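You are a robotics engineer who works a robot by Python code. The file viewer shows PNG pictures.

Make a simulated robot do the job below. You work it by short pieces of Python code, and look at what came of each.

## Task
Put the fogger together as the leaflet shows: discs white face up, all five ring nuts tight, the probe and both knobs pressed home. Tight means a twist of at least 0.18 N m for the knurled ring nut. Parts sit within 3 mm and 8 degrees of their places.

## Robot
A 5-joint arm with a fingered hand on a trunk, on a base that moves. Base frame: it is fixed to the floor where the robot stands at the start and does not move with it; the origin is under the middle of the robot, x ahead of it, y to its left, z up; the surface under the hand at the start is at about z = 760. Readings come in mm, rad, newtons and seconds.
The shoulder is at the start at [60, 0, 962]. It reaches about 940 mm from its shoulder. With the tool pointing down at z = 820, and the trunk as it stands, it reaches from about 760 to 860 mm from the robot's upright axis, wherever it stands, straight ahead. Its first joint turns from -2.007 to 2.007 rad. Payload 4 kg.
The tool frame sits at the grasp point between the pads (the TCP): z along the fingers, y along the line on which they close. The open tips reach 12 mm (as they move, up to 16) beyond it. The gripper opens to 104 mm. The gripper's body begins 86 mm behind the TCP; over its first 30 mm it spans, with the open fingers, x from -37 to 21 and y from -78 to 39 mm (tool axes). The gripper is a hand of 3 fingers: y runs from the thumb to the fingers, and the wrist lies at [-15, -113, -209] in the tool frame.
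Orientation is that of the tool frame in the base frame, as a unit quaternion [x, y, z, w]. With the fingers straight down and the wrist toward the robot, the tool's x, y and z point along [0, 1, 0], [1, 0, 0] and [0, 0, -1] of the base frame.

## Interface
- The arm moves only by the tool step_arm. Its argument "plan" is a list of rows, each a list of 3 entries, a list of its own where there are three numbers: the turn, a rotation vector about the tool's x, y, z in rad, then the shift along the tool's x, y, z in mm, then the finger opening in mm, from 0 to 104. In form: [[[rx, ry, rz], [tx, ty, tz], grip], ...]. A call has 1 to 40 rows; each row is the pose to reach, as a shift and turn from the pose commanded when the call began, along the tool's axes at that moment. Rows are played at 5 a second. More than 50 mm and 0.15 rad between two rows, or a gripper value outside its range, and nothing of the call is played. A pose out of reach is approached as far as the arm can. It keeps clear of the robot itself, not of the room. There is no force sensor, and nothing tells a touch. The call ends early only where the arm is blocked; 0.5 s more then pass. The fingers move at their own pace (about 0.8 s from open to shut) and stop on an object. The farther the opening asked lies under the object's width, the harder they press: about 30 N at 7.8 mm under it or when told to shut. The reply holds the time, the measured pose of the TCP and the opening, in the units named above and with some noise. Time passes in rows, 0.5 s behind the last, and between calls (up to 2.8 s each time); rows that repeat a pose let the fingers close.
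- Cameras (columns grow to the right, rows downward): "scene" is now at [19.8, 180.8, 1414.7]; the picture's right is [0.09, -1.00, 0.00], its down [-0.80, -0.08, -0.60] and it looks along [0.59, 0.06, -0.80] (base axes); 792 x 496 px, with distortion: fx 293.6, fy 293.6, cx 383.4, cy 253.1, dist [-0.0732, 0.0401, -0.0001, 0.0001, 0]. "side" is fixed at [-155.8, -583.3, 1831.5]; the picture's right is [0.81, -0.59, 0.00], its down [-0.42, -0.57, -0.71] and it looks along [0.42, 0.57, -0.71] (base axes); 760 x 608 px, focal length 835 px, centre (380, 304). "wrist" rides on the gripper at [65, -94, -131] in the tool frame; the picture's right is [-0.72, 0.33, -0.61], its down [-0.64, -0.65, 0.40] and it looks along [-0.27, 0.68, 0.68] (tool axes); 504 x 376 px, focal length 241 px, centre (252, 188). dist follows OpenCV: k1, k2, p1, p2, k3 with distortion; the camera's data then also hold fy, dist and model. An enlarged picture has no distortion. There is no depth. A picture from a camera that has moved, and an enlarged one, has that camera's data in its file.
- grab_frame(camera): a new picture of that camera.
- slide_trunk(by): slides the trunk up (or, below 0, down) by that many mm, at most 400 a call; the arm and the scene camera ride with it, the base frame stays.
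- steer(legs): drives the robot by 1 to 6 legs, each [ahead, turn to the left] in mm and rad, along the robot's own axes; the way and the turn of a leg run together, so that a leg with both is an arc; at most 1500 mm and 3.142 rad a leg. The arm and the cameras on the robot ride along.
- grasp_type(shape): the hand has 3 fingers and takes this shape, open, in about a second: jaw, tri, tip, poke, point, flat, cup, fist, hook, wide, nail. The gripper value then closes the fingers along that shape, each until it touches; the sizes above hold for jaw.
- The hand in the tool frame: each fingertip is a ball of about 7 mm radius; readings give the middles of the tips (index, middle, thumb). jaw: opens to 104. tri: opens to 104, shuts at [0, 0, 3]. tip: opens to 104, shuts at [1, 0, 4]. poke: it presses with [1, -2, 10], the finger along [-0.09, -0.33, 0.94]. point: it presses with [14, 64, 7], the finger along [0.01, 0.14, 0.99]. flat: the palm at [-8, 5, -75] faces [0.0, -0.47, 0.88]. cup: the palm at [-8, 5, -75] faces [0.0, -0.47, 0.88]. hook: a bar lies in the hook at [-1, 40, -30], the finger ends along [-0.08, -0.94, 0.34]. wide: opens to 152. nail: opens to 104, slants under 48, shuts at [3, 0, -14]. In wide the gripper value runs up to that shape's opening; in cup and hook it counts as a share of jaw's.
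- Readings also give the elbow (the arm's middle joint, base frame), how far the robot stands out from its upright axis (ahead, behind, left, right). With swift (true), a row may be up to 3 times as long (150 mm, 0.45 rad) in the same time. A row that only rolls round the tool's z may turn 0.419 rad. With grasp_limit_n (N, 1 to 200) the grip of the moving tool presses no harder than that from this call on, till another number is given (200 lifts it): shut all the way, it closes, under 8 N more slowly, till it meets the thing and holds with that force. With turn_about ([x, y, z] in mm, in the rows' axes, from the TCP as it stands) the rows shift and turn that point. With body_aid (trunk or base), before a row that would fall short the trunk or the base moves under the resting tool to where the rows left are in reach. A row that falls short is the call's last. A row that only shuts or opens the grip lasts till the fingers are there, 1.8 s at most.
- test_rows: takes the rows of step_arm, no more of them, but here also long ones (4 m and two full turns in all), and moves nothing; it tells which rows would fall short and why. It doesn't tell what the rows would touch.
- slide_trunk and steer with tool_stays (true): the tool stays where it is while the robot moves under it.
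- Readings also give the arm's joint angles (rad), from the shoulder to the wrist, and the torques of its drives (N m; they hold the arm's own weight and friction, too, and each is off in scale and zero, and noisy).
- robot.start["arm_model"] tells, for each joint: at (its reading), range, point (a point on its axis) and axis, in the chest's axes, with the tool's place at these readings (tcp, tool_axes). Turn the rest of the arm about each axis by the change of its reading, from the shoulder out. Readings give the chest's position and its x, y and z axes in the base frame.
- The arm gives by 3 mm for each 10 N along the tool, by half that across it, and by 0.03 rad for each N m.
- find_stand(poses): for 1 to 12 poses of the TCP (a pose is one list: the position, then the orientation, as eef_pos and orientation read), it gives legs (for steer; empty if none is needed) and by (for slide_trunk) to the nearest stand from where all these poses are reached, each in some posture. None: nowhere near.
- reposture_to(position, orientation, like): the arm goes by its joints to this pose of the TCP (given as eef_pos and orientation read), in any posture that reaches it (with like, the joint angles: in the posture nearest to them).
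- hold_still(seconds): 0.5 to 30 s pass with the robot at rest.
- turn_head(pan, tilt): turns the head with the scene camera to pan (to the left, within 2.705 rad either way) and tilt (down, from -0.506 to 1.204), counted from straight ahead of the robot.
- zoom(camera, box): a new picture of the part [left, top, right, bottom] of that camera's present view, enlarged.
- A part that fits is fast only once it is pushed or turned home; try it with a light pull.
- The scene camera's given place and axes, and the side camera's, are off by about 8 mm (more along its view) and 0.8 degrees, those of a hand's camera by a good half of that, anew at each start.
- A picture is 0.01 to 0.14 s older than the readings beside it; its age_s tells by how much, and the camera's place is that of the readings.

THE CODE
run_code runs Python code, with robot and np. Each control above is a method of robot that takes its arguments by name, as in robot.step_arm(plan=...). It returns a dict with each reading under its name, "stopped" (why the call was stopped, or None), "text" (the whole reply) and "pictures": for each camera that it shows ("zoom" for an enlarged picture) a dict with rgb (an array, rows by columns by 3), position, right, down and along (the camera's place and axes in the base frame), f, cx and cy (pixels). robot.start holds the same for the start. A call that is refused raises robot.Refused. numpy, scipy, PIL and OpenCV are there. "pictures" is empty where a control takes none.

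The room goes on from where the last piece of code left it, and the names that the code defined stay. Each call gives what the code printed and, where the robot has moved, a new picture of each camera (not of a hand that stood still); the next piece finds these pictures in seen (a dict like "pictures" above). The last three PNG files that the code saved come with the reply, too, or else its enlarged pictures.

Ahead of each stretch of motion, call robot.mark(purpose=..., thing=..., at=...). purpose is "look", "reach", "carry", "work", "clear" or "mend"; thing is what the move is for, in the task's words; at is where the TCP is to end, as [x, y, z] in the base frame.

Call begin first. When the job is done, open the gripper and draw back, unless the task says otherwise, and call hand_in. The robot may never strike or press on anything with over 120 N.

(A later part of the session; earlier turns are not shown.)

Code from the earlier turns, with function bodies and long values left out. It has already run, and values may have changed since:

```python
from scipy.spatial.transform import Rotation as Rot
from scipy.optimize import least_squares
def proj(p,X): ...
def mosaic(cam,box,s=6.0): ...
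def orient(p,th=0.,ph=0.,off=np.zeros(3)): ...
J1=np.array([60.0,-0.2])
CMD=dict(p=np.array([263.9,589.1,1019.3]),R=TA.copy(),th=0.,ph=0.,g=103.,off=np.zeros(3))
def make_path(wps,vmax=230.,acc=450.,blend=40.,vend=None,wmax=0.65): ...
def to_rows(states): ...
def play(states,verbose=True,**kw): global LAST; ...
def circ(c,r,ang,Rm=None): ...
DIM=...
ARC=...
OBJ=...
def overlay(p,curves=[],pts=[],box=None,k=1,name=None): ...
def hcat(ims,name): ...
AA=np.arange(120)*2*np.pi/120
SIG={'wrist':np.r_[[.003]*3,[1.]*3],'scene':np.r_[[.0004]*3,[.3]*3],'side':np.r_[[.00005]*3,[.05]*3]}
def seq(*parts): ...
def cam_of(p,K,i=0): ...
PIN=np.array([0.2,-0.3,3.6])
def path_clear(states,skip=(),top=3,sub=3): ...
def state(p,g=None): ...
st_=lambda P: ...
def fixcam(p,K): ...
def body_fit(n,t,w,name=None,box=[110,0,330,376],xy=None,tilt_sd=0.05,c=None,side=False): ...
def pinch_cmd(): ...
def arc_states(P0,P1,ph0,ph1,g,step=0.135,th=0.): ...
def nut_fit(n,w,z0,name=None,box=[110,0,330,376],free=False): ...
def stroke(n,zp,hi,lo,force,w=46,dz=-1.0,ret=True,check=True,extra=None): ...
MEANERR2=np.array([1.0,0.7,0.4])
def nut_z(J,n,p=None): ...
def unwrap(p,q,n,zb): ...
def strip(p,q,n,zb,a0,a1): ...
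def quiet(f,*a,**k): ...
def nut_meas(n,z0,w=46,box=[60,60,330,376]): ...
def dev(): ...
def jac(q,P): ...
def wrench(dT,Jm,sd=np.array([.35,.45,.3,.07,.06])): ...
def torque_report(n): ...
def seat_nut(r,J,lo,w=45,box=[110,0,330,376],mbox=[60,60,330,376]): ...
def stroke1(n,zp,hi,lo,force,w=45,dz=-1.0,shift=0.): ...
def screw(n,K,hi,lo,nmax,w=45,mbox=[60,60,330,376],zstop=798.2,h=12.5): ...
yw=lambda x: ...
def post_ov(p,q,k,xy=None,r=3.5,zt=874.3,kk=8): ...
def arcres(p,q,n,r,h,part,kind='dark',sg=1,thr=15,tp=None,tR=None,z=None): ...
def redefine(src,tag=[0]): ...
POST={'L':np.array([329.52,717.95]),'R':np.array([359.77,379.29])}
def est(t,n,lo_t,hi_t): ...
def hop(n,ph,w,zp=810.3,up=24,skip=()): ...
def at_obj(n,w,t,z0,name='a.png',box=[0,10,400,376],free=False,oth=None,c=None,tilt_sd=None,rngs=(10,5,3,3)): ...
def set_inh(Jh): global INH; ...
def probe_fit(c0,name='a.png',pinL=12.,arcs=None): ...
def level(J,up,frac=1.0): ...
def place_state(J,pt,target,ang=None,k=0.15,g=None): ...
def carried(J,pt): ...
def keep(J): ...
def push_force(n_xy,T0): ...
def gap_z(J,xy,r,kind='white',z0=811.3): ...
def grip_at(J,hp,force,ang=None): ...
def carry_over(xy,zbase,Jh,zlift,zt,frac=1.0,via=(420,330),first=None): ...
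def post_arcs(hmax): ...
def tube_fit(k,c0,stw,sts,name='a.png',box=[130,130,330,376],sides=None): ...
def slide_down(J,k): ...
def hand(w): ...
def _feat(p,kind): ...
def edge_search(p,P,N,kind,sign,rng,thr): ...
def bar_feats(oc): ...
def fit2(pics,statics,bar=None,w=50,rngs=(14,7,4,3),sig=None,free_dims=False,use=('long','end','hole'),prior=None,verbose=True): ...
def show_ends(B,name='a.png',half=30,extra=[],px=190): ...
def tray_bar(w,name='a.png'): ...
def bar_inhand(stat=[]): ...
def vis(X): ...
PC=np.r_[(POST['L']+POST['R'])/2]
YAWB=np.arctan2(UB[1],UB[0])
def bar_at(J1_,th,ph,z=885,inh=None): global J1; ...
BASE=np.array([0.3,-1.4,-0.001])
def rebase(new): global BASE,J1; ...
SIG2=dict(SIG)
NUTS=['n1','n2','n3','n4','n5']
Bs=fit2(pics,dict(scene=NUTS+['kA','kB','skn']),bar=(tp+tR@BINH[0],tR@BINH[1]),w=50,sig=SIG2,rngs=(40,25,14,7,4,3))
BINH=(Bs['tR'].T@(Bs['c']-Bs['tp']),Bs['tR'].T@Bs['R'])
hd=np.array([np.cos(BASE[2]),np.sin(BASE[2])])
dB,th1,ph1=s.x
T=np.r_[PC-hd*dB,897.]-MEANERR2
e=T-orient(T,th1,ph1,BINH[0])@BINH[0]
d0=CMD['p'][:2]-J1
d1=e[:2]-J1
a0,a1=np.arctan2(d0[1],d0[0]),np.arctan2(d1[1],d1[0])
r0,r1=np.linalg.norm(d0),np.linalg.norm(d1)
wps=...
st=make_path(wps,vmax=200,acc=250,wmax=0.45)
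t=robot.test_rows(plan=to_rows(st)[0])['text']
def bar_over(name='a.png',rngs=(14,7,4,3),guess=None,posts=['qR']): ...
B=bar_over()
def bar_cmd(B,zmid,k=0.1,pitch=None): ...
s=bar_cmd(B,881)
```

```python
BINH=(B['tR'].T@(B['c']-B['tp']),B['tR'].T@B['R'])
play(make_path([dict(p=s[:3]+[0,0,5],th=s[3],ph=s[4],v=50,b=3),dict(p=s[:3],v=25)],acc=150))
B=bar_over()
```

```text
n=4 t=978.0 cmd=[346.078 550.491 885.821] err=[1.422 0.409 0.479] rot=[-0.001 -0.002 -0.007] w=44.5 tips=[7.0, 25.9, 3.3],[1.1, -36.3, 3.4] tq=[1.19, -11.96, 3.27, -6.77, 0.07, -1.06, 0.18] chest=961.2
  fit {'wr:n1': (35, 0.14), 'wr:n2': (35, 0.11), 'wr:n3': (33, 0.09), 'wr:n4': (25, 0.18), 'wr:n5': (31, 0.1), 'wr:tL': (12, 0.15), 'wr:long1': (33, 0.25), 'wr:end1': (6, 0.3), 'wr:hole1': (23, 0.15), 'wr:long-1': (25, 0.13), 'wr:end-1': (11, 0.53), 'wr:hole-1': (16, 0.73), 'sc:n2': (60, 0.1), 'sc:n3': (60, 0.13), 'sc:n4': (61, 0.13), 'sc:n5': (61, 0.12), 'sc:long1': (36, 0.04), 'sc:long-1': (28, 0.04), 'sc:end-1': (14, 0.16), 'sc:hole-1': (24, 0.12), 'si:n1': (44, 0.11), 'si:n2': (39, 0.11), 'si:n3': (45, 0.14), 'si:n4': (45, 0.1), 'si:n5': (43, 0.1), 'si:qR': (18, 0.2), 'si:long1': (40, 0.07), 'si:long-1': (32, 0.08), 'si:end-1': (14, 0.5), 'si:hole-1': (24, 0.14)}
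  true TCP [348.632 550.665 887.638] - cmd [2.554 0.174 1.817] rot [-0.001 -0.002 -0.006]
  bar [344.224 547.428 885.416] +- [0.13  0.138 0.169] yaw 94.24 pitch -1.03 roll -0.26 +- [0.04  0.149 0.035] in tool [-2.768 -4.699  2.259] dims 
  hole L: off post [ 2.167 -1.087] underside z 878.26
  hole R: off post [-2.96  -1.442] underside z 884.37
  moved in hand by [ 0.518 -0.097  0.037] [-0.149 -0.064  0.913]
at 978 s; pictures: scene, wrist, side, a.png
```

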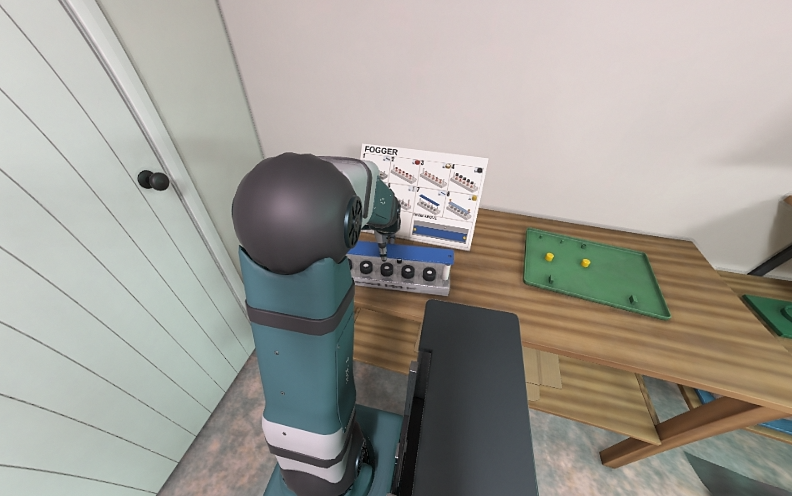

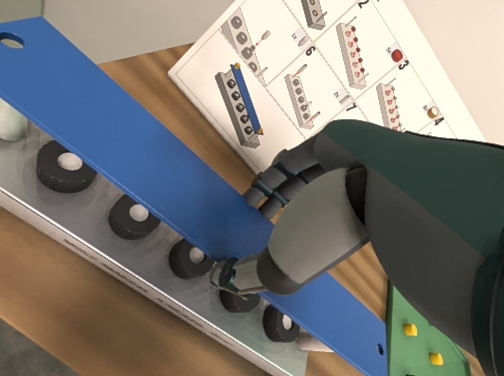

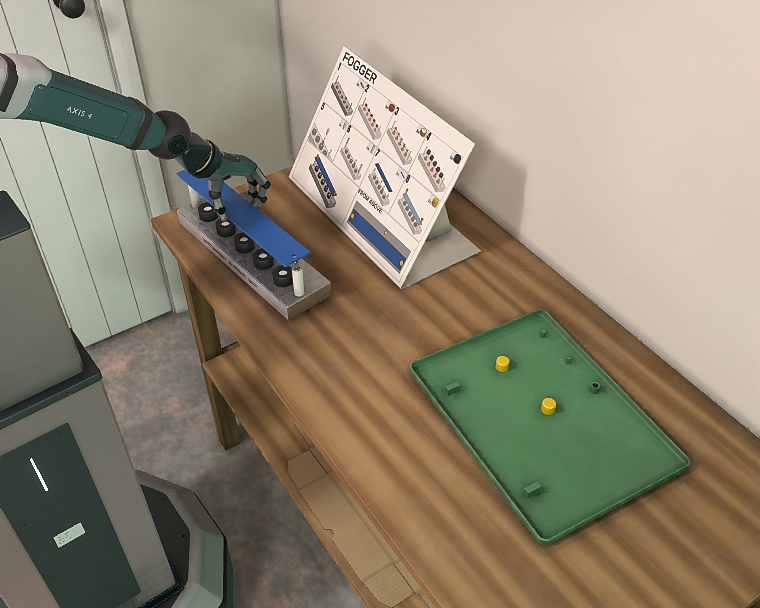

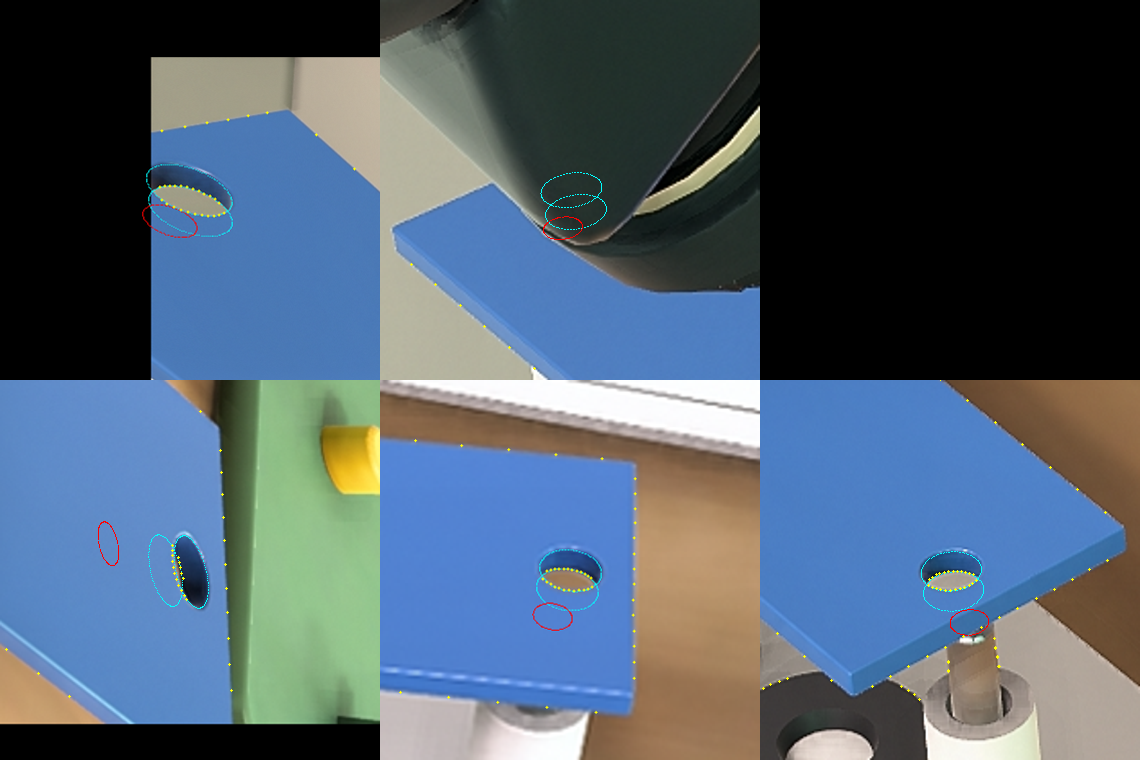

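```python
BINH=(B['tR'].T@(B['c']-B['tp']),B['tR'].T@B['R'])
d=POST['L']-B['hL'][:2]; p0=CMD['p'].copy(); d=d*0.9
play(np.array([state(p0+np.r_[d*0.5,-0.5]),state(p0+np.r_[d,-1.2]),state(p0+np.r_[d,-3.2]),state(p0+np.r_[d,-5.8])]))
B=bar_over()
```

```text
n=4 t=979.1 cmd=[344.127 551.469 880.021] err=[ 1.573 -0.069  1.279] rot=[-0.001 -0.002 -0.005] w=44.5 tips=[7.0, 25.9, 3.3],[1.1, -36.3, 3.4] tq=[0.43, -12.13, 2.67, -6.86, 0.15, -1.07, 0.24] chest=961.2
  fit {'wr:n1': (33, 0.21), 'wr:n2': (35, 0.12), 'wr:n3': (31, 0.12), 'wr:n4': (20, 0.11), 'wr:n5': (24, 0.13), 'wr:tL': (13, 0.1), 'wr:long1': (34, 0.21), 'wr:end1': (6, 0.11), 'wr:hole1': (23, 0.27), 'wr:long-1': (25, 0.09), 'wr:end-1': (11, 0.2), 'wr:hole-1': (17, 0.72), 'sc:n2': (60, 0.1), 'sc:n3': (59, 0.18), 'sc:n4': (61, 0.14), 'sc:n5': (61, 0.1), 'sc:long1': (36, 0.11), 'sc:long-1': (28, 0.06), 'sc:end-1': (14, 0.14), 'sc:hole-1': (24, 0.17), 'si:n1': (37, 0.17), 'si:n2': (36, 0.18), 'si:n3': (39, 0.09), 'si:n4': (37, 0.12), 'si:n5': (35, 0.08), 'si:long1': (37, 0.24), 'si:long-1': (32, 0.31), 'si:end-1': (14, 0.45), 'si:hole-1': (24, 0.26)}
  true TCP [346.904 551.597 882.022] - cmd [2.777 0.129 2.001] rot [-0.006 -0.002 -0.005]
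  bar [342.429 548.326 879.817] +- [0.14  0.142 0.177] yaw 94.28 pitch -0.25 roll -0.41 +- [0.042 0.156 0.037] in tool [-2.792 -4.78   2.223] dims 
  hole L: off post [ 0.246 -0.116] underside z 874.97
  hole R: off post [-4.618 -0.504] underside z 876.47
  moved in hand by [-0.024 -0.081 -0.035] [0.09  0.824 0.001]
at 979 s; pictures: scene, wrist, side, a.png
```

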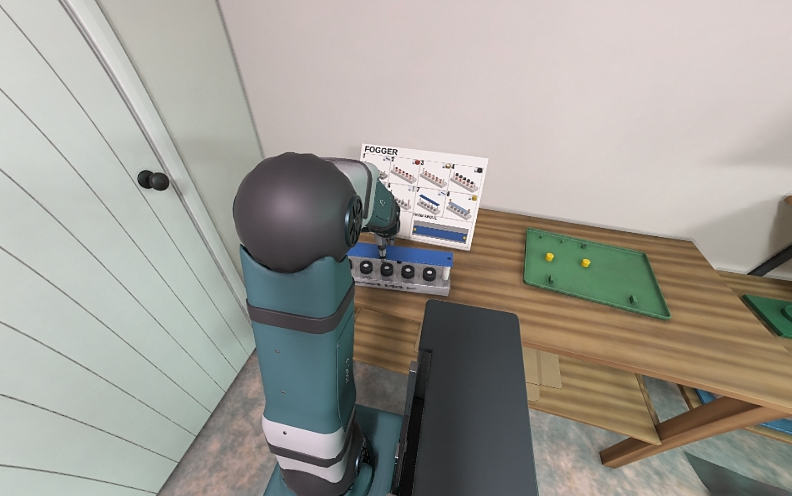

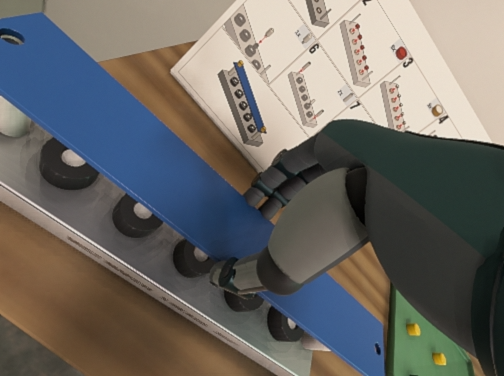

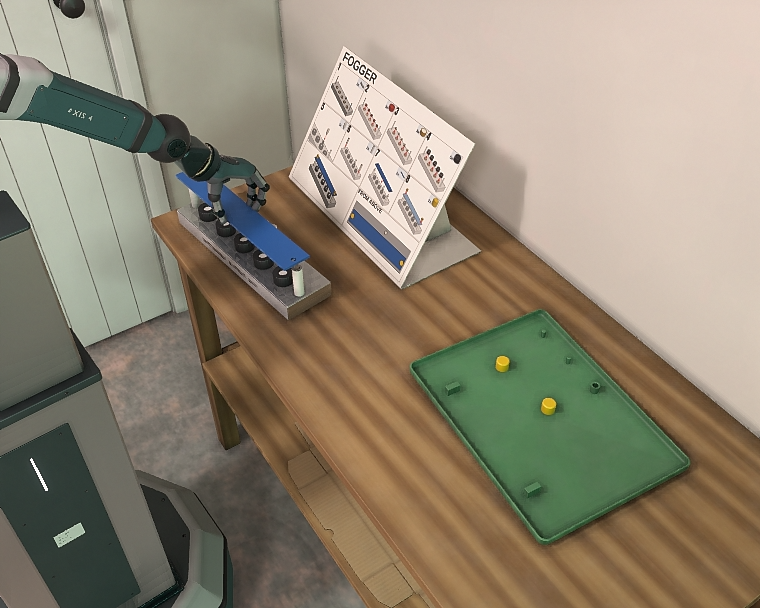

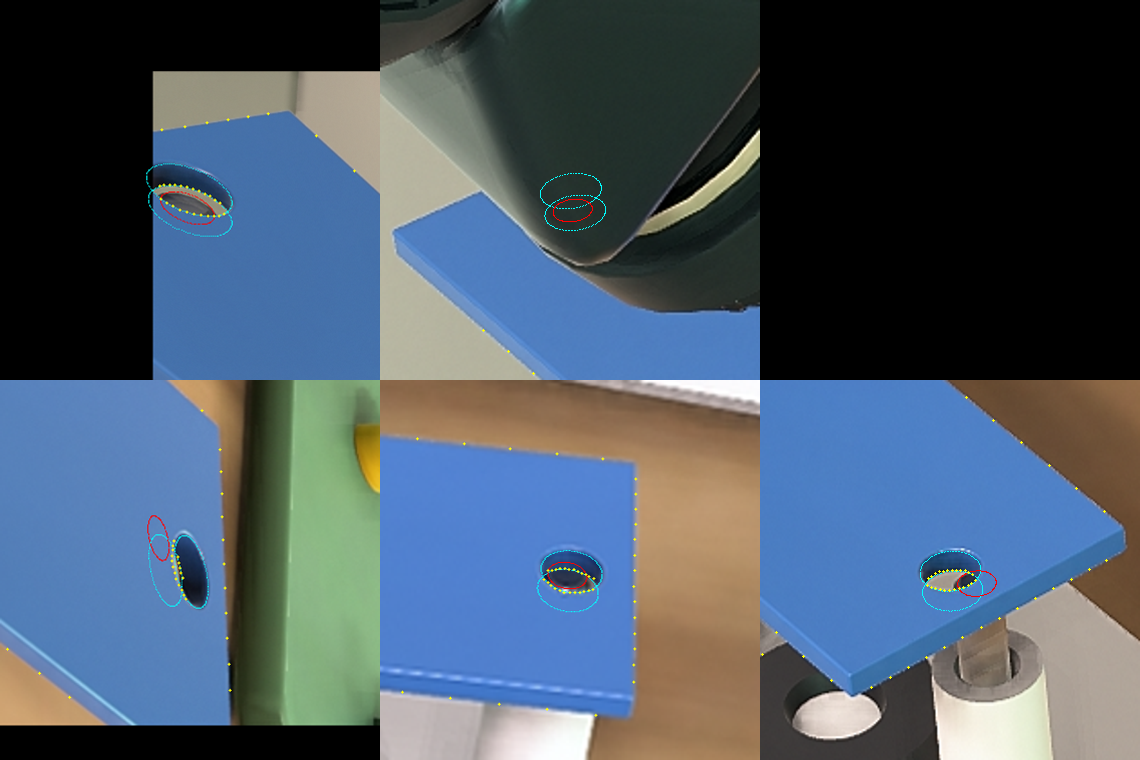

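```python
ref=fixcam(robot.grab_frame(camera='wrist')['pictures']['wrist'],B)
p6=robot.zoom(camera='wrist',box=[0,10,84,72.7])['pictures']['zoom']; p6['cam']='wrist'; q6=cam_of(p6,B)
h=B['hL']; cv=[(proj(q6,circ(h+z*B['R'][:,2],4.76,AA,B['R'])),'cyan') for z in(0,4.15)]+[(proj(q6,circ(np.r_[POST['L'],z],r_,AA)),'red') for z,r_ in((875.3,3.05),(874.4,3.9))]
a=overlay(p6,[],box=(0,100,200,260),k=4); b=overlay(p6,cv,box=(0,100,200,260),k=4); hcat([a,b],'a.png')
```

```text
at 979 s; pictures: a.png
```

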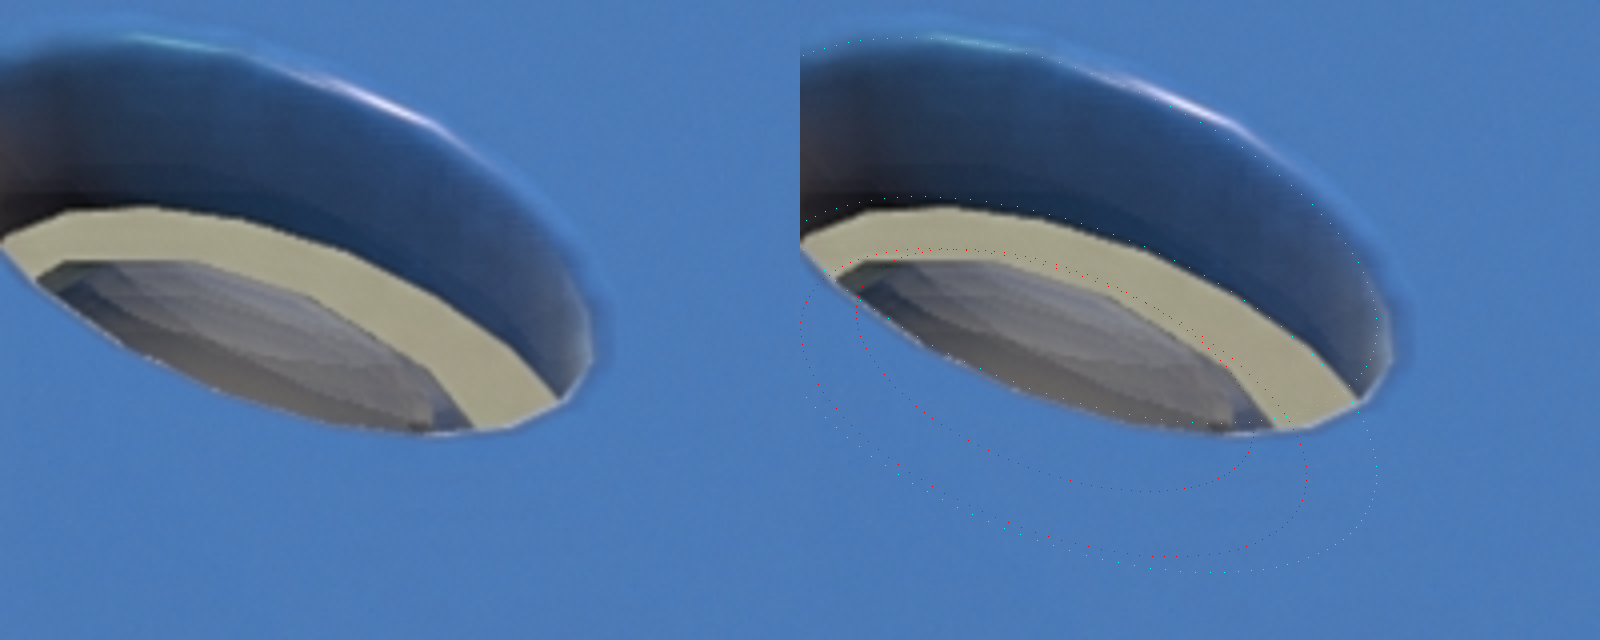

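```python
BINH=(B['tR'].T@(B['c']-B['tp']),B['tR'].T@B['R'])
s=bar_cmd(B,875.6,k=0.05); s0=state(CMD['p'])
play(np.array([0.5*(s+s0),s]))
B=bar_over(posts=[])
```

```text
th,ph [-0.189  2.317] L above R by -4.72
n=2 t=979.8 cmd=[346.349 551.789 879.882] err=[ 1.551  1.511 -0.882] rot=[0.002 0.004 0.004] w=44.5 tips=[7.0, 25.9, 3.3],[-0.4, -36.2, 3.0] tq=[1.01, -11.94, 3.12, -7.96, 0.0, -1.12, 0.16] chest=961.2
  fit {'wr:n1': (32, 0.15), 'wr:n2': (35, 0.24), 'wr:n3': (31, 0.1), 'wr:n4': (24, 0.13), 'wr:n5': (26, 0.11), 'wr:tL': (12, 0.22), 'wr:long1': (33, 0.21), 'wr:end1': (6, 0.03), 'wr:hole1': (11, 0.66), 'wr:long-1': (24, 0.34), 'wr:end-1': (11, 0.54), 'wr:hole-1': (17, 0.73), 'sc:n2': (60, 0.11), 'sc:n3': (60, 0.17), 'sc:n4': (61, 0.12), 'sc:n5': (61, 0.1), 'sc:long1': (35, 0.09), 'sc:long-1': (28, 0.03), 'sc:end-1': (14, 0.13), 'sc:hole-1': (24, 0.08), 'si:n1': (40, 0.1), 'si:n2': (40, 0.12), 'si:n3': (44, 0.12), 'si:n4': (44, 0.09), 'si:n5': (40, 0.1), 'si:long1': (40, 0.08), 'si:long-1': (32, 0.09), 'si:end-1': (14, 0.47), 'si:hole-1': (24, 0.21)}
  true TCP [349.095 551.993 880.641] - cmd [2.746 0.204 0.759] rot [-0.     0.004  0.001]
  bar [344.659 548.557 878.595] +- [0.136 0.141 0.177] yaw 94.98 pitch -1.42 roll 0.26 +- [0.043 0.155 0.036] in tool [-2.919 -4.752  2.136] dims 
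  hole L: off post [ 0.379 -0.189] underside z 870.29
  hole R: off post [-0.37  -0.142] underside z 878.7
  moved in hand by [-0.126  0.028 -0.088] [-0.041 -1.017 -0.223]
at 980 s; pictures: scene, wrist, side, a.png
```

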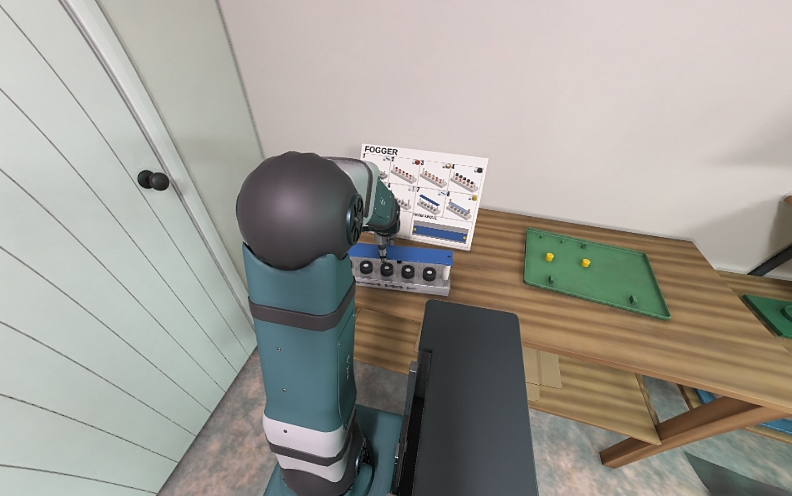

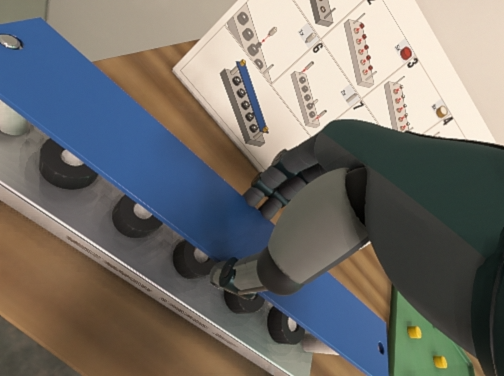

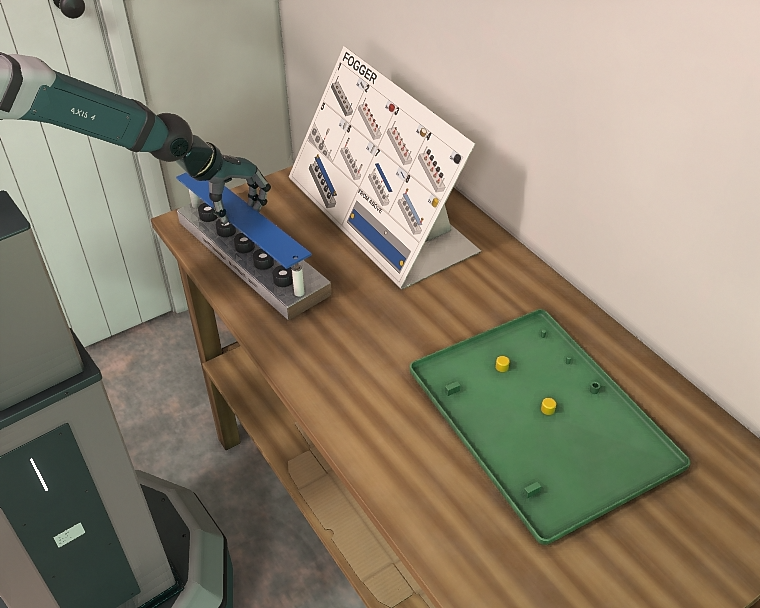

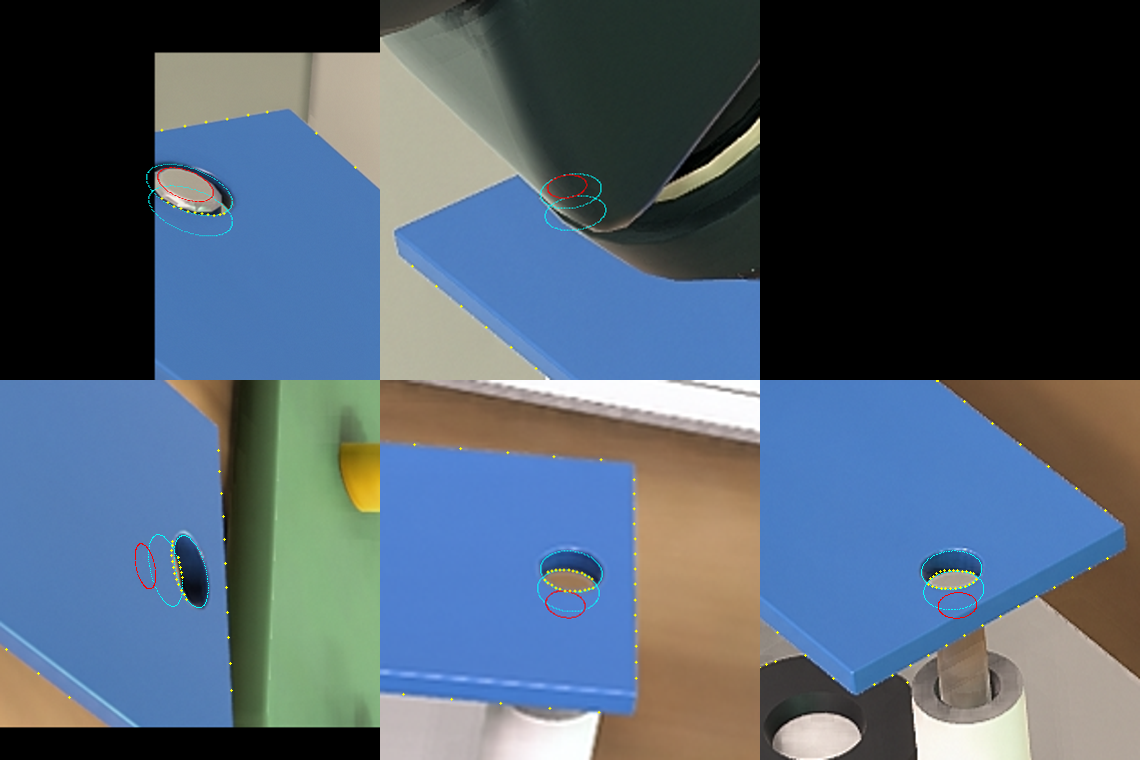

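```python
BINH=(B['tR'].T@(B['c']-B['tp']),B['tR'].T@B['R'])
p0=CMD['p'].copy()
play(np.array([state(p0+[0.1,0.1,-3.5]),state(p0+[0.1,0.1,-7])]))
B=bar_over(posts=[],rngs=(24,14,7,4,3))
```

```text
n=2 t=980.6 cmd=[346.449 551.889 872.882] err=[ 2.151 -0.289  0.718] rot=[0.002 0.004 0.004] w=44.5 tips=[7.0, 25.9, 3.3],[-0.4, -36.2, 3.0] tq=[0.64, -11.98, 2.83, -7.12, -0.05, -1.06, 0.15] chest=961.2
  fit {'wr:n1': (30, 0.1), 'wr:n2': (35, 0.15), 'wr:n3': (29, 0.08), 'wr:n4': (20, 0.15), 'wr:n5': (24, 0.11), 'wr:tL': (10, 0.31), 'wr:long1': (34, 0.24), 'wr:end1': (5, 0.48), 'wr:hole1': (10, 0.33), 'wr:long-1': (24, 0.13), 'wr:end-1': (12, 0.28), 'wr:hole-1': (12, 0.39), 'sc:n2': (60, 0.11), 'sc:n3': (52, 0.18), 'sc:n4': (61, 0.12), 'sc:n5': (61, 0.1), 'sc:long1': (34, 0.09), 'sc:long-1': (29, 0.21), 'sc:end-1': (14, 0.22), 'sc:hole-1': (12, 0.15), 'si:n1': (34, 0.09), 'si:n2': (35, 0.09), 'si:n3': (38, 0.11), 'si:n4': (40, 0.09), 'si:n5': (36, 0.1), 'si:long1': (40, 0.09), 'si:long-1': (32, 0.05), 'si:end-1': (14, 0.31), 'si:hole-1': (12, 0.23)}
  true TCP [349.573 552.16  874.021] - cmd [3.125 0.27  1.139] rot [0.001 0.005 0.002]
  bar [345.207 548.695 871.839] +- [0.136 0.139 0.178] yaw 95.08 pitch -1.21 roll 0.21 +- [0.046 0.151 0.038] in tool [-2.953 -4.682  2.276] dims 
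  hole L: off post [ 0.625 -0.048] underside z 864.15
  hole R: off post [0.485 0.024] underside z 871.33
  moved in hand by [-0.034  0.07   0.141] [-0.109  0.19  -0.143]
at 981 s; pictures: scene, wrist, side, a.png
```

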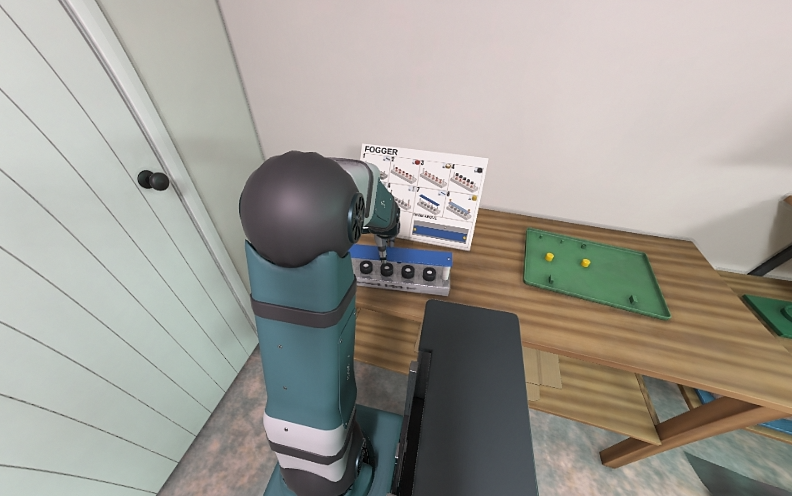

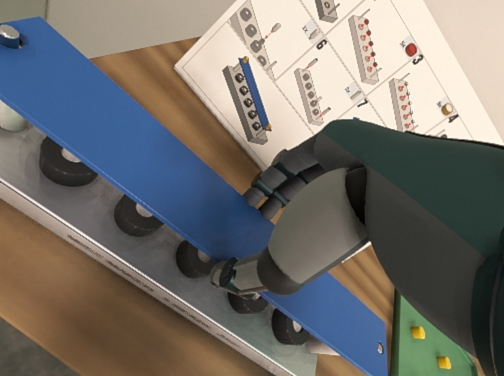

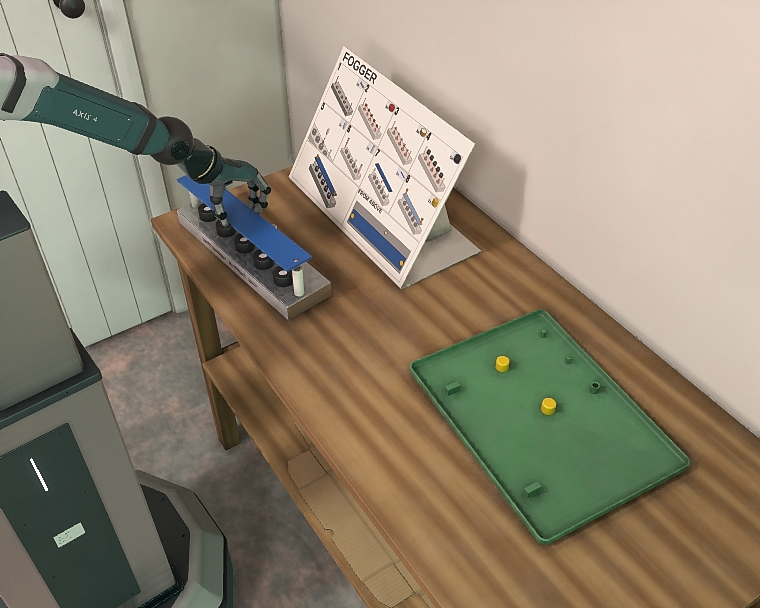

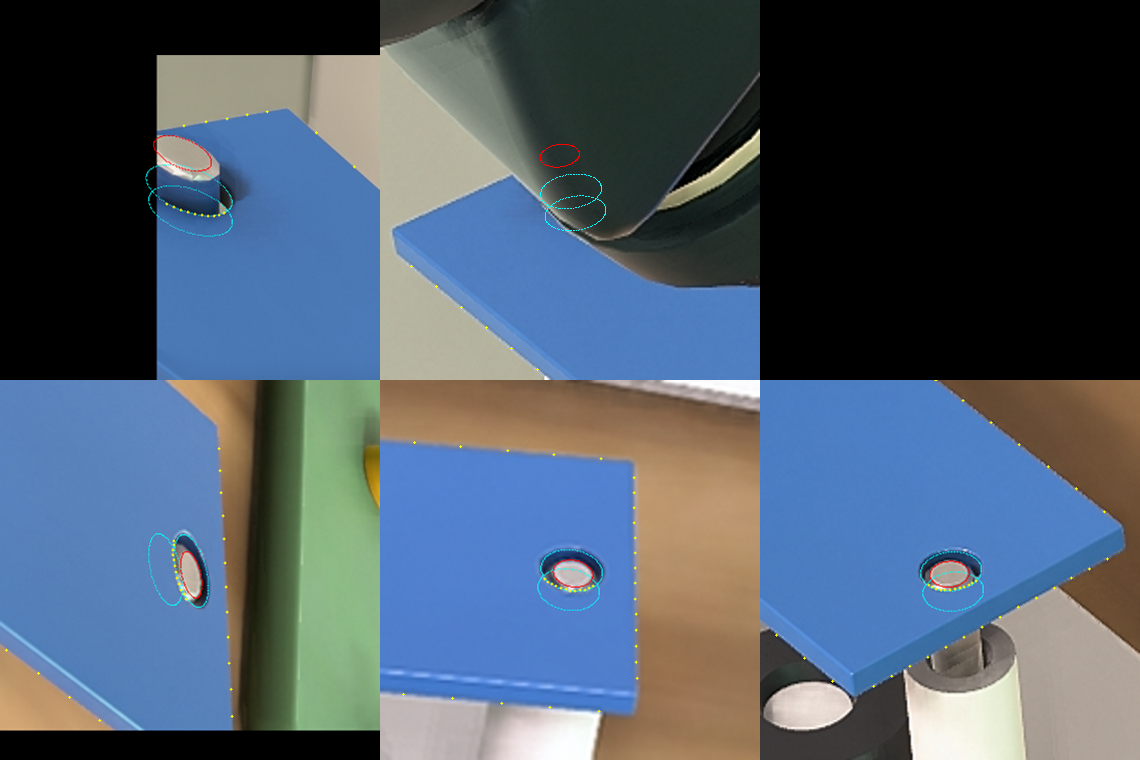

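```python
BINH=(B['tR'].T@(B['c']-B['tp']),B['tR'].T@B['R'])
p0=CMD['p'].copy(); ph0=CMD['ph']
play(np.array([np.r_[p0+[-0.5*f,0,-11.2*f],CMD['th'],ph0-np.radians(0.5)*f,0] for f in (0.3,0.62,0.86,1.0)]))
B=bar_over(posts=[],rngs=(24,14,7,4,3))
```

```text
n=4 t=981.6 cmd=[345.949 551.889 861.682] err=[ 2.051 -0.089  1.418] rot=[-0.002 -0.004 -0.004] w=44.7 tips=[7.0, 25.9, 3.3],[-0.4, -36.2, 3.0] tq=[0.28, -10.28, 3.0, -5.11, 0.08, -0.48, 0.2] chest=961.3
  fit {'wr:n1': (28, 0.14), 'wr:n2': (33, 0.16), 'wr:n3': (27, 0.1), 'wr:n4': (18, 0.16), 'wr:n5': (21, 0.08), 'wr:tL': (8, 0.24), 'wr:long1': (34, 0.22), 'wr:end1': (3, 0.55), 'wr:hole1': (9, 0.15), 'wr:long-1': (24, 0.05), 'wr:end-1': (10, 0.3), 'wr:hole-1': (12, 0.21), 'sc:n2': (39, 0.09), 'sc:n3': (35, 0.12), 'sc:n4': (38, 0.07), 'sc:n5': (38, 0.07), 'sc:long1': (33, 0.06), 'sc:long-1': (28, 0.04), 'sc:end-1': (14, 0.1), 'sc:hole-1': (12, 0.14), 'si:n1': (27, 0.08), 'si:n2': (26, 0.1), 'si:n3': (27, 0.14), 'si:n4': (27, 0.07), 'si:n5': (29, 0.1), 'si:long1': (39, 0.08), 'si:long-1': (32, 0.06), 'si:end-1': (14, 0.22), 'si:hole-1': (12, 0.22)}
  true TCP [349.596 551.471 864.083] - cmd [ 3.647 -0.418  2.4  ] rot [-0.003 -0.001 -0.004]
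  bar [345.134 547.963 862.174] +- [0.138 0.143 0.184] yaw 95.10 pitch 0.06 roll -0.15 +- [0.048 0.153 0.039] in tool [-3.034 -4.767  1.98 ] dims 
  hole L: off post [ 0.504 -0.656] underside z 858.25
  hole R: off post [ 0.495 -0.648] underside z 857.9
  moved in hand by [-0.082 -0.085 -0.297] [-0.18   1.103 -0.382]
at 982 s; pictures: scene, wrist, side, a.png
```

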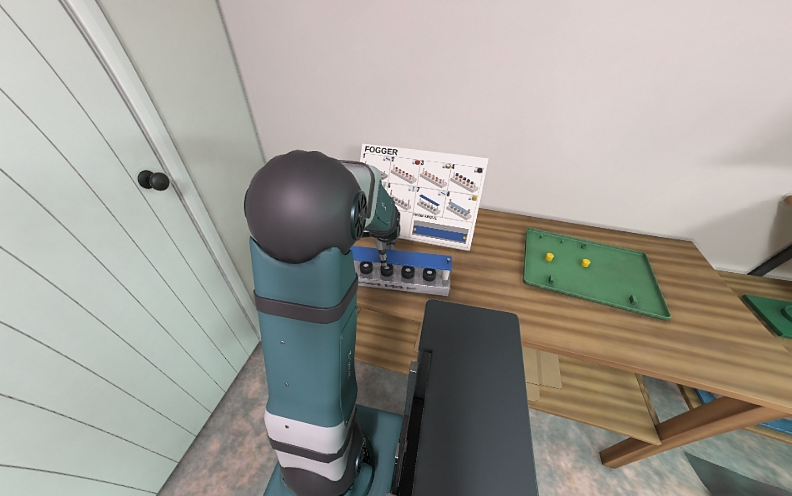

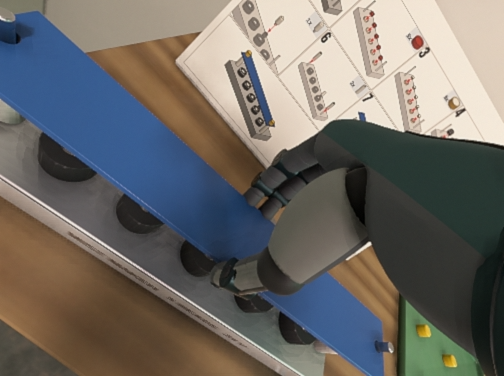

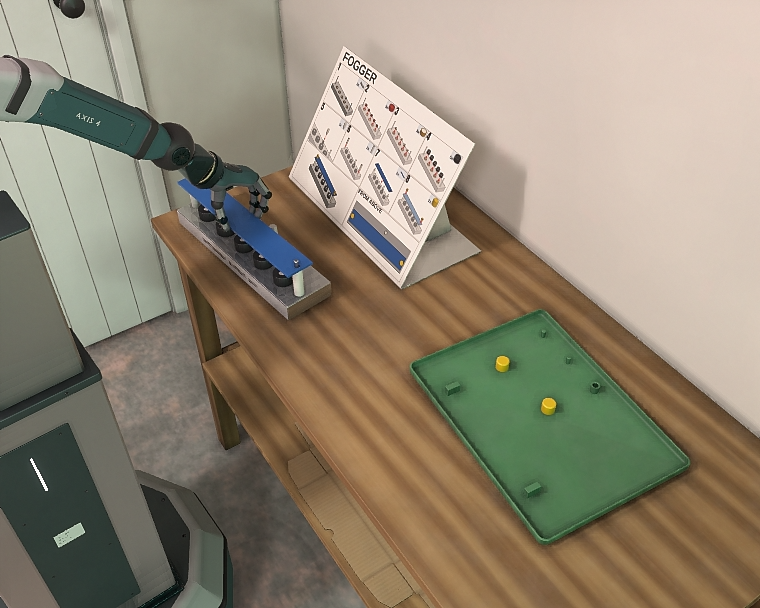

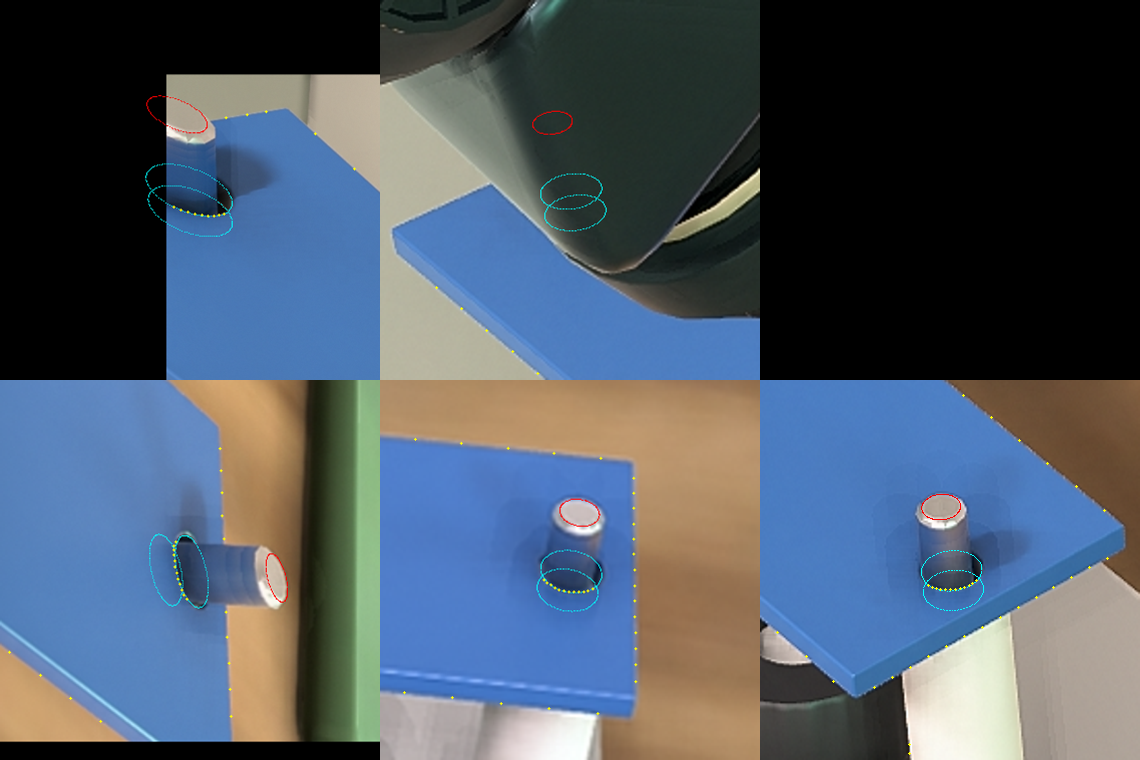

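```python
BARFIN=dict(c=B['c'].copy(),R=B['R'].copy())
p0=CMD['p'].copy(); robot.mark(purpose='clear',thing='bar',at=[float(p0[0]),float(p0[1]),912])
st=seq([74],dict(w=[dict(p=p0+[0,0,15],v=70,b=5,g=80),dict(p=p0+[0,0,52],g=104,th=0.,ph=0.)]))
play(st)
Bf=bar_over(posts=[],guess=(B['c']-[0,0,0.3],B['R']),name='a.png')
assert abs(Bf['c'][2]-861.8)<1.2
r=robot.grasp_type(shape='tip'); LAST=r; CMD['g']=104.; SHAPE='tip'
robot.mark(purpose='reach',thing='knob',at=[556.8,54.0,780.0])
r=robot.steer(legs=[[-372,0]]); LAST=r; print(r['text']); rebase(r['robot x, y, heading'])
```

```text
n=5 t=983.6 cmd=[345.949 551.889 913.682] err=[ 2.751 -0.889  2.818] rot=[ 0.001 -0.001 -0.003] w=98.1 tips=[6.6, 56.4, 3.0],[0.8, -58.6, 2.9] tq=[0.86, -11.3, 3.15, -7.38, 0.05, -0.89, 0.17] chest=961.2
  fit {'wr:n1': (19, 0.07), 'wr:n2': (19, 0.08), 'wr:n3': (19, 0.08), 'wr:n4': (4, 1.0), 'wr:n5': (14, 0.12), 'wr:long1': (38, 0.18), 'wr:end1': (4, 0.23), 'wr:hole1': (7, 0.34), 'wr:long-1': (28, 0.05), 'wr:end-1': (11, 0.18), 'wr:hole-1': (12, 0.18), 'sc:n2': (39, 0.11), 'sc:n3': (38, 0.12), 'sc:n4': (38, 0.07), 'sc:n5': (38, 0.07), 'sc:long1': (40, 0.06), 'sc:long-1': (34, 0.05), 'sc:end-1': (14, 0.1), 'sc:hole-1': (12, 0.07), 'si:n1': (29, 0.07), 'si:n2': (29, 0.08), 'si:n3': (27, 0.14), 'si:n4': (27, 0.07), 'si:n5': (29, 0.1), 'si:long1': (45, 0.09), 'si:end1': (9, 0.23), 'si:hole1': (12, 0.07), 'si:long-1': (36, 0.04), 'si:end-1': (14, 0.16), 'si:hole-1': (12, 0.22)}
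  true TCP [349.608 551.047 915.005] - cmd [ 3.659 -0.843  1.323] rot [ 0.001 -0.001 -0.004]
  bar [345.17  548.057 862.12 ] +- [0.117 0.139 0.159] yaw 95.08 pitch 0.07 roll -0.13 +- [0.037 0.156 0.034] in tool [-2.718 -4.535 52.891] dims 
  hole L: off post [ 0.605 -0.555] underside z 858.23
  hole R: off post [ 0.464 -0.559] underside z 857.81
  moved in hand by [ 0.235  0.147 50.615] [-0.559 -0.673 -2.96 ]
time_s: 986.7
eef_pos: [354.1, 182.5, 916.5]
orientation: [0.692, 0.721, -0.001, 0.001]
width: 93.3
shape: tip
fingertips: [[0.3, 58.6, 2.6], [-9.4, -3.6, -47.1], [0.8, -58.6, 2.9]]
joint angles: [1.55, 0.126, 0.0, 2.046, 0.0, 0.326, -0.003]
joint torques: [-0.23, -11.03, 3.04, -7.37, 0.04, -0.88, 0.23]
elbow: [-71.1, 150.8, 1293.8]
trunk travel left (down, up): [-475.0, 515.0]
robot x, y, heading: [-145.2, 85.4, 1.59]
stands out: [286.0, 286.0, 326.0, 573.0]
chest position: [-149.3, 85.8, 960.8]
chest axes: [[-0.0197, 0.9998, 0.0011], [-0.9998, -0.0197, 0.0], [0.0001, -0.0011, 1.0]]
head pan, tilt: [-1.349, 0.75]
J1 [-147.606  145.064] cmd [357.558 181.095 913.682] read [354.1, 182.5, 916.5] rot [ 0.    -0.003  0.   ]
at 987 s; pictures: scene, wrist, side, a.png
```

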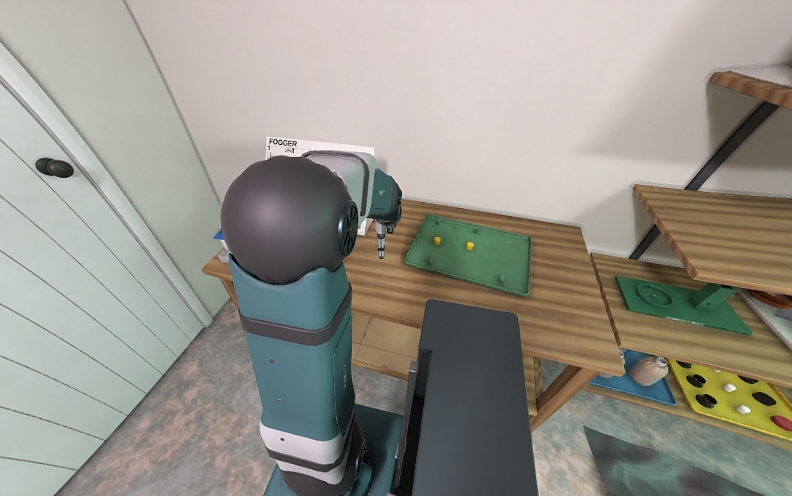

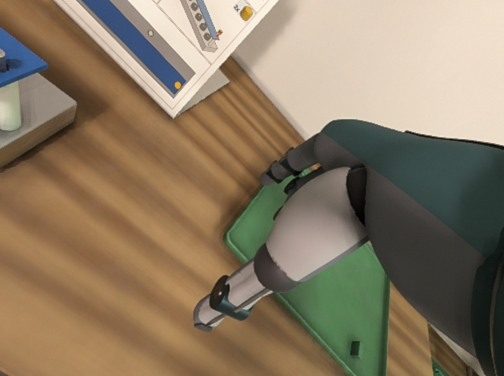

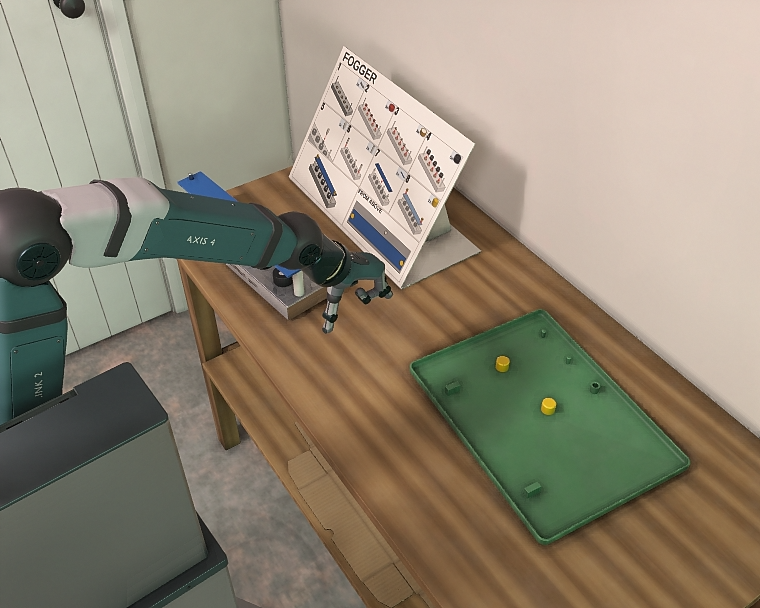

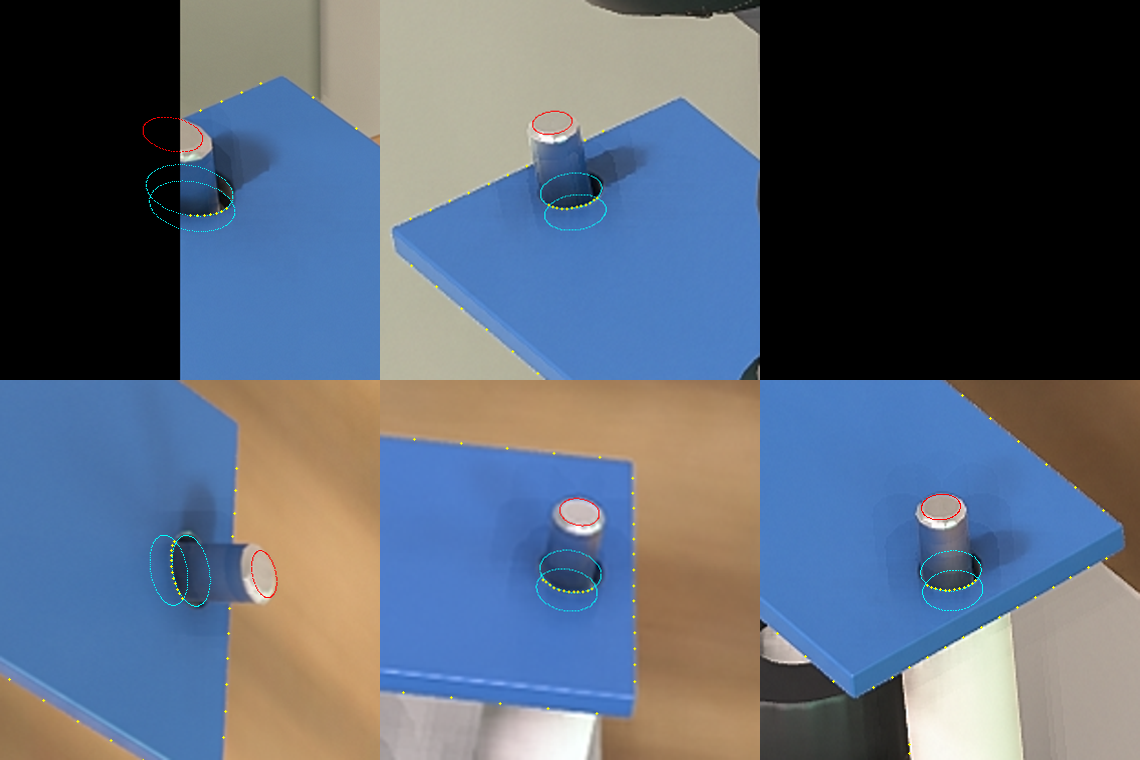

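```python
BARFIN=dict(c=Bf['c'].copy(),R=Bf['R'].copy())
sh=np.array([-3.8,0.9]); CMD['p'][:2]+=sh; J1=J1+sh; MEANERR2=np.array([1.,0.5,1.2]); MEANERR=MEANERR2.copy()
def pose_state(P,ph=0.,g=34): return np.r_[P-orient(P,0,ph,PIN)@PIN-MEANERR2,0,ph,g]
for nm,P in (('kA',np.r_[OBJ['kA']['xy'],776.4]),('kB',np.r_[OBJ['kB']['xy'],776.4]),('L',np.r_[POST['L'],915]),('R',np.r_[POST['R'],865])):
    print(nm,np.linalg.norm(P[:2]-J1).round(),robot.test_rows(plan=to_rows(np.array([pose_state(P,0.03)]))[0])['text'][:60].replace('\n',' '))
ARC['knobh']=[('knobR','knobH','far','yellow',1,20),('knobR','zero','near','yellow',1,20)]+[('knobR',f'h{h}','side','yellow',1,20) for h in (3,6,9,12,15)]
e=pose_state(np.r_[OBJ['kA']['xy'],DIM['floor']+12+4],0.03)
st=make_path([dict(p=e[:3]+[-25,15,70],g=34,ph=0.03,b=45),dict(p=e[:3]+[0,0,22],v=150,b=8),dict(p=e[:3],v=60)])
pc=path_clear(st,skip=('kA',)); t=robot.test_rows(plan=to_rows(st)[0])['text']; print(len(st),pc,t[:40]); assert t.startswith('every row') and pc[0][0]>4
play(st)
SIG['scene']=np.array([.002,.002,.002,1.5,1.5,1.5])
J=at_obj('kA',34,'knobh',DIM['floor'],box=[60,100,460,376],rngs=(14,7,4,3))
```

```text
kA 714.0 every row is in reach fingertips at the last pose, as now be
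kB 735.0 every row is in reach fingertips at the last pose, as now be
L 747.0 would fall short: row 1 (row 1: the arm can't take that pose
R 562.0 every row is in reach fingertips at the last pose, as now be
12 [(61.1, 'rimL', 1), (84.8, 'kB', 14), (86.0, 'rimF', 6)] every row is in reach
fingertips at the 
n=12 t=991.9 cmd=[556.071  53.373 782.796] err=[1.429 1.327 3.204] rot=[ 0.002 -0.003 -0.002] w=35.5 tips=[1.4, 23.6, 4.2],[0.4, -25.6, 2.9] tq=[1.1, -20.33, 2.48, -7.39, 0.11, -0.99, 0.21] chest=960.8
  fit {'wr:kB': (16, 0.25), 'wr:H': (72, 0.37), 'si:kB': (44, 0.43), 'si:H': (91, 0.28), 'sc:kB': (72, 0.21), 'sc:H': (45, 0.2)}
  true TCP [558.191  55.178 785.382] - cmd [2.119 1.805 2.586] rot [ 0.002  0.001 -0.004]
  held [556.784  53.927 764.273] +- [0.159 0.136 0.162] tilt [0.001 0.   ] +- [0.005 0.005] in tool [-0.777 -1.216 21.144]
at 992 s; pictures: scene, wrist, side, a.png
```

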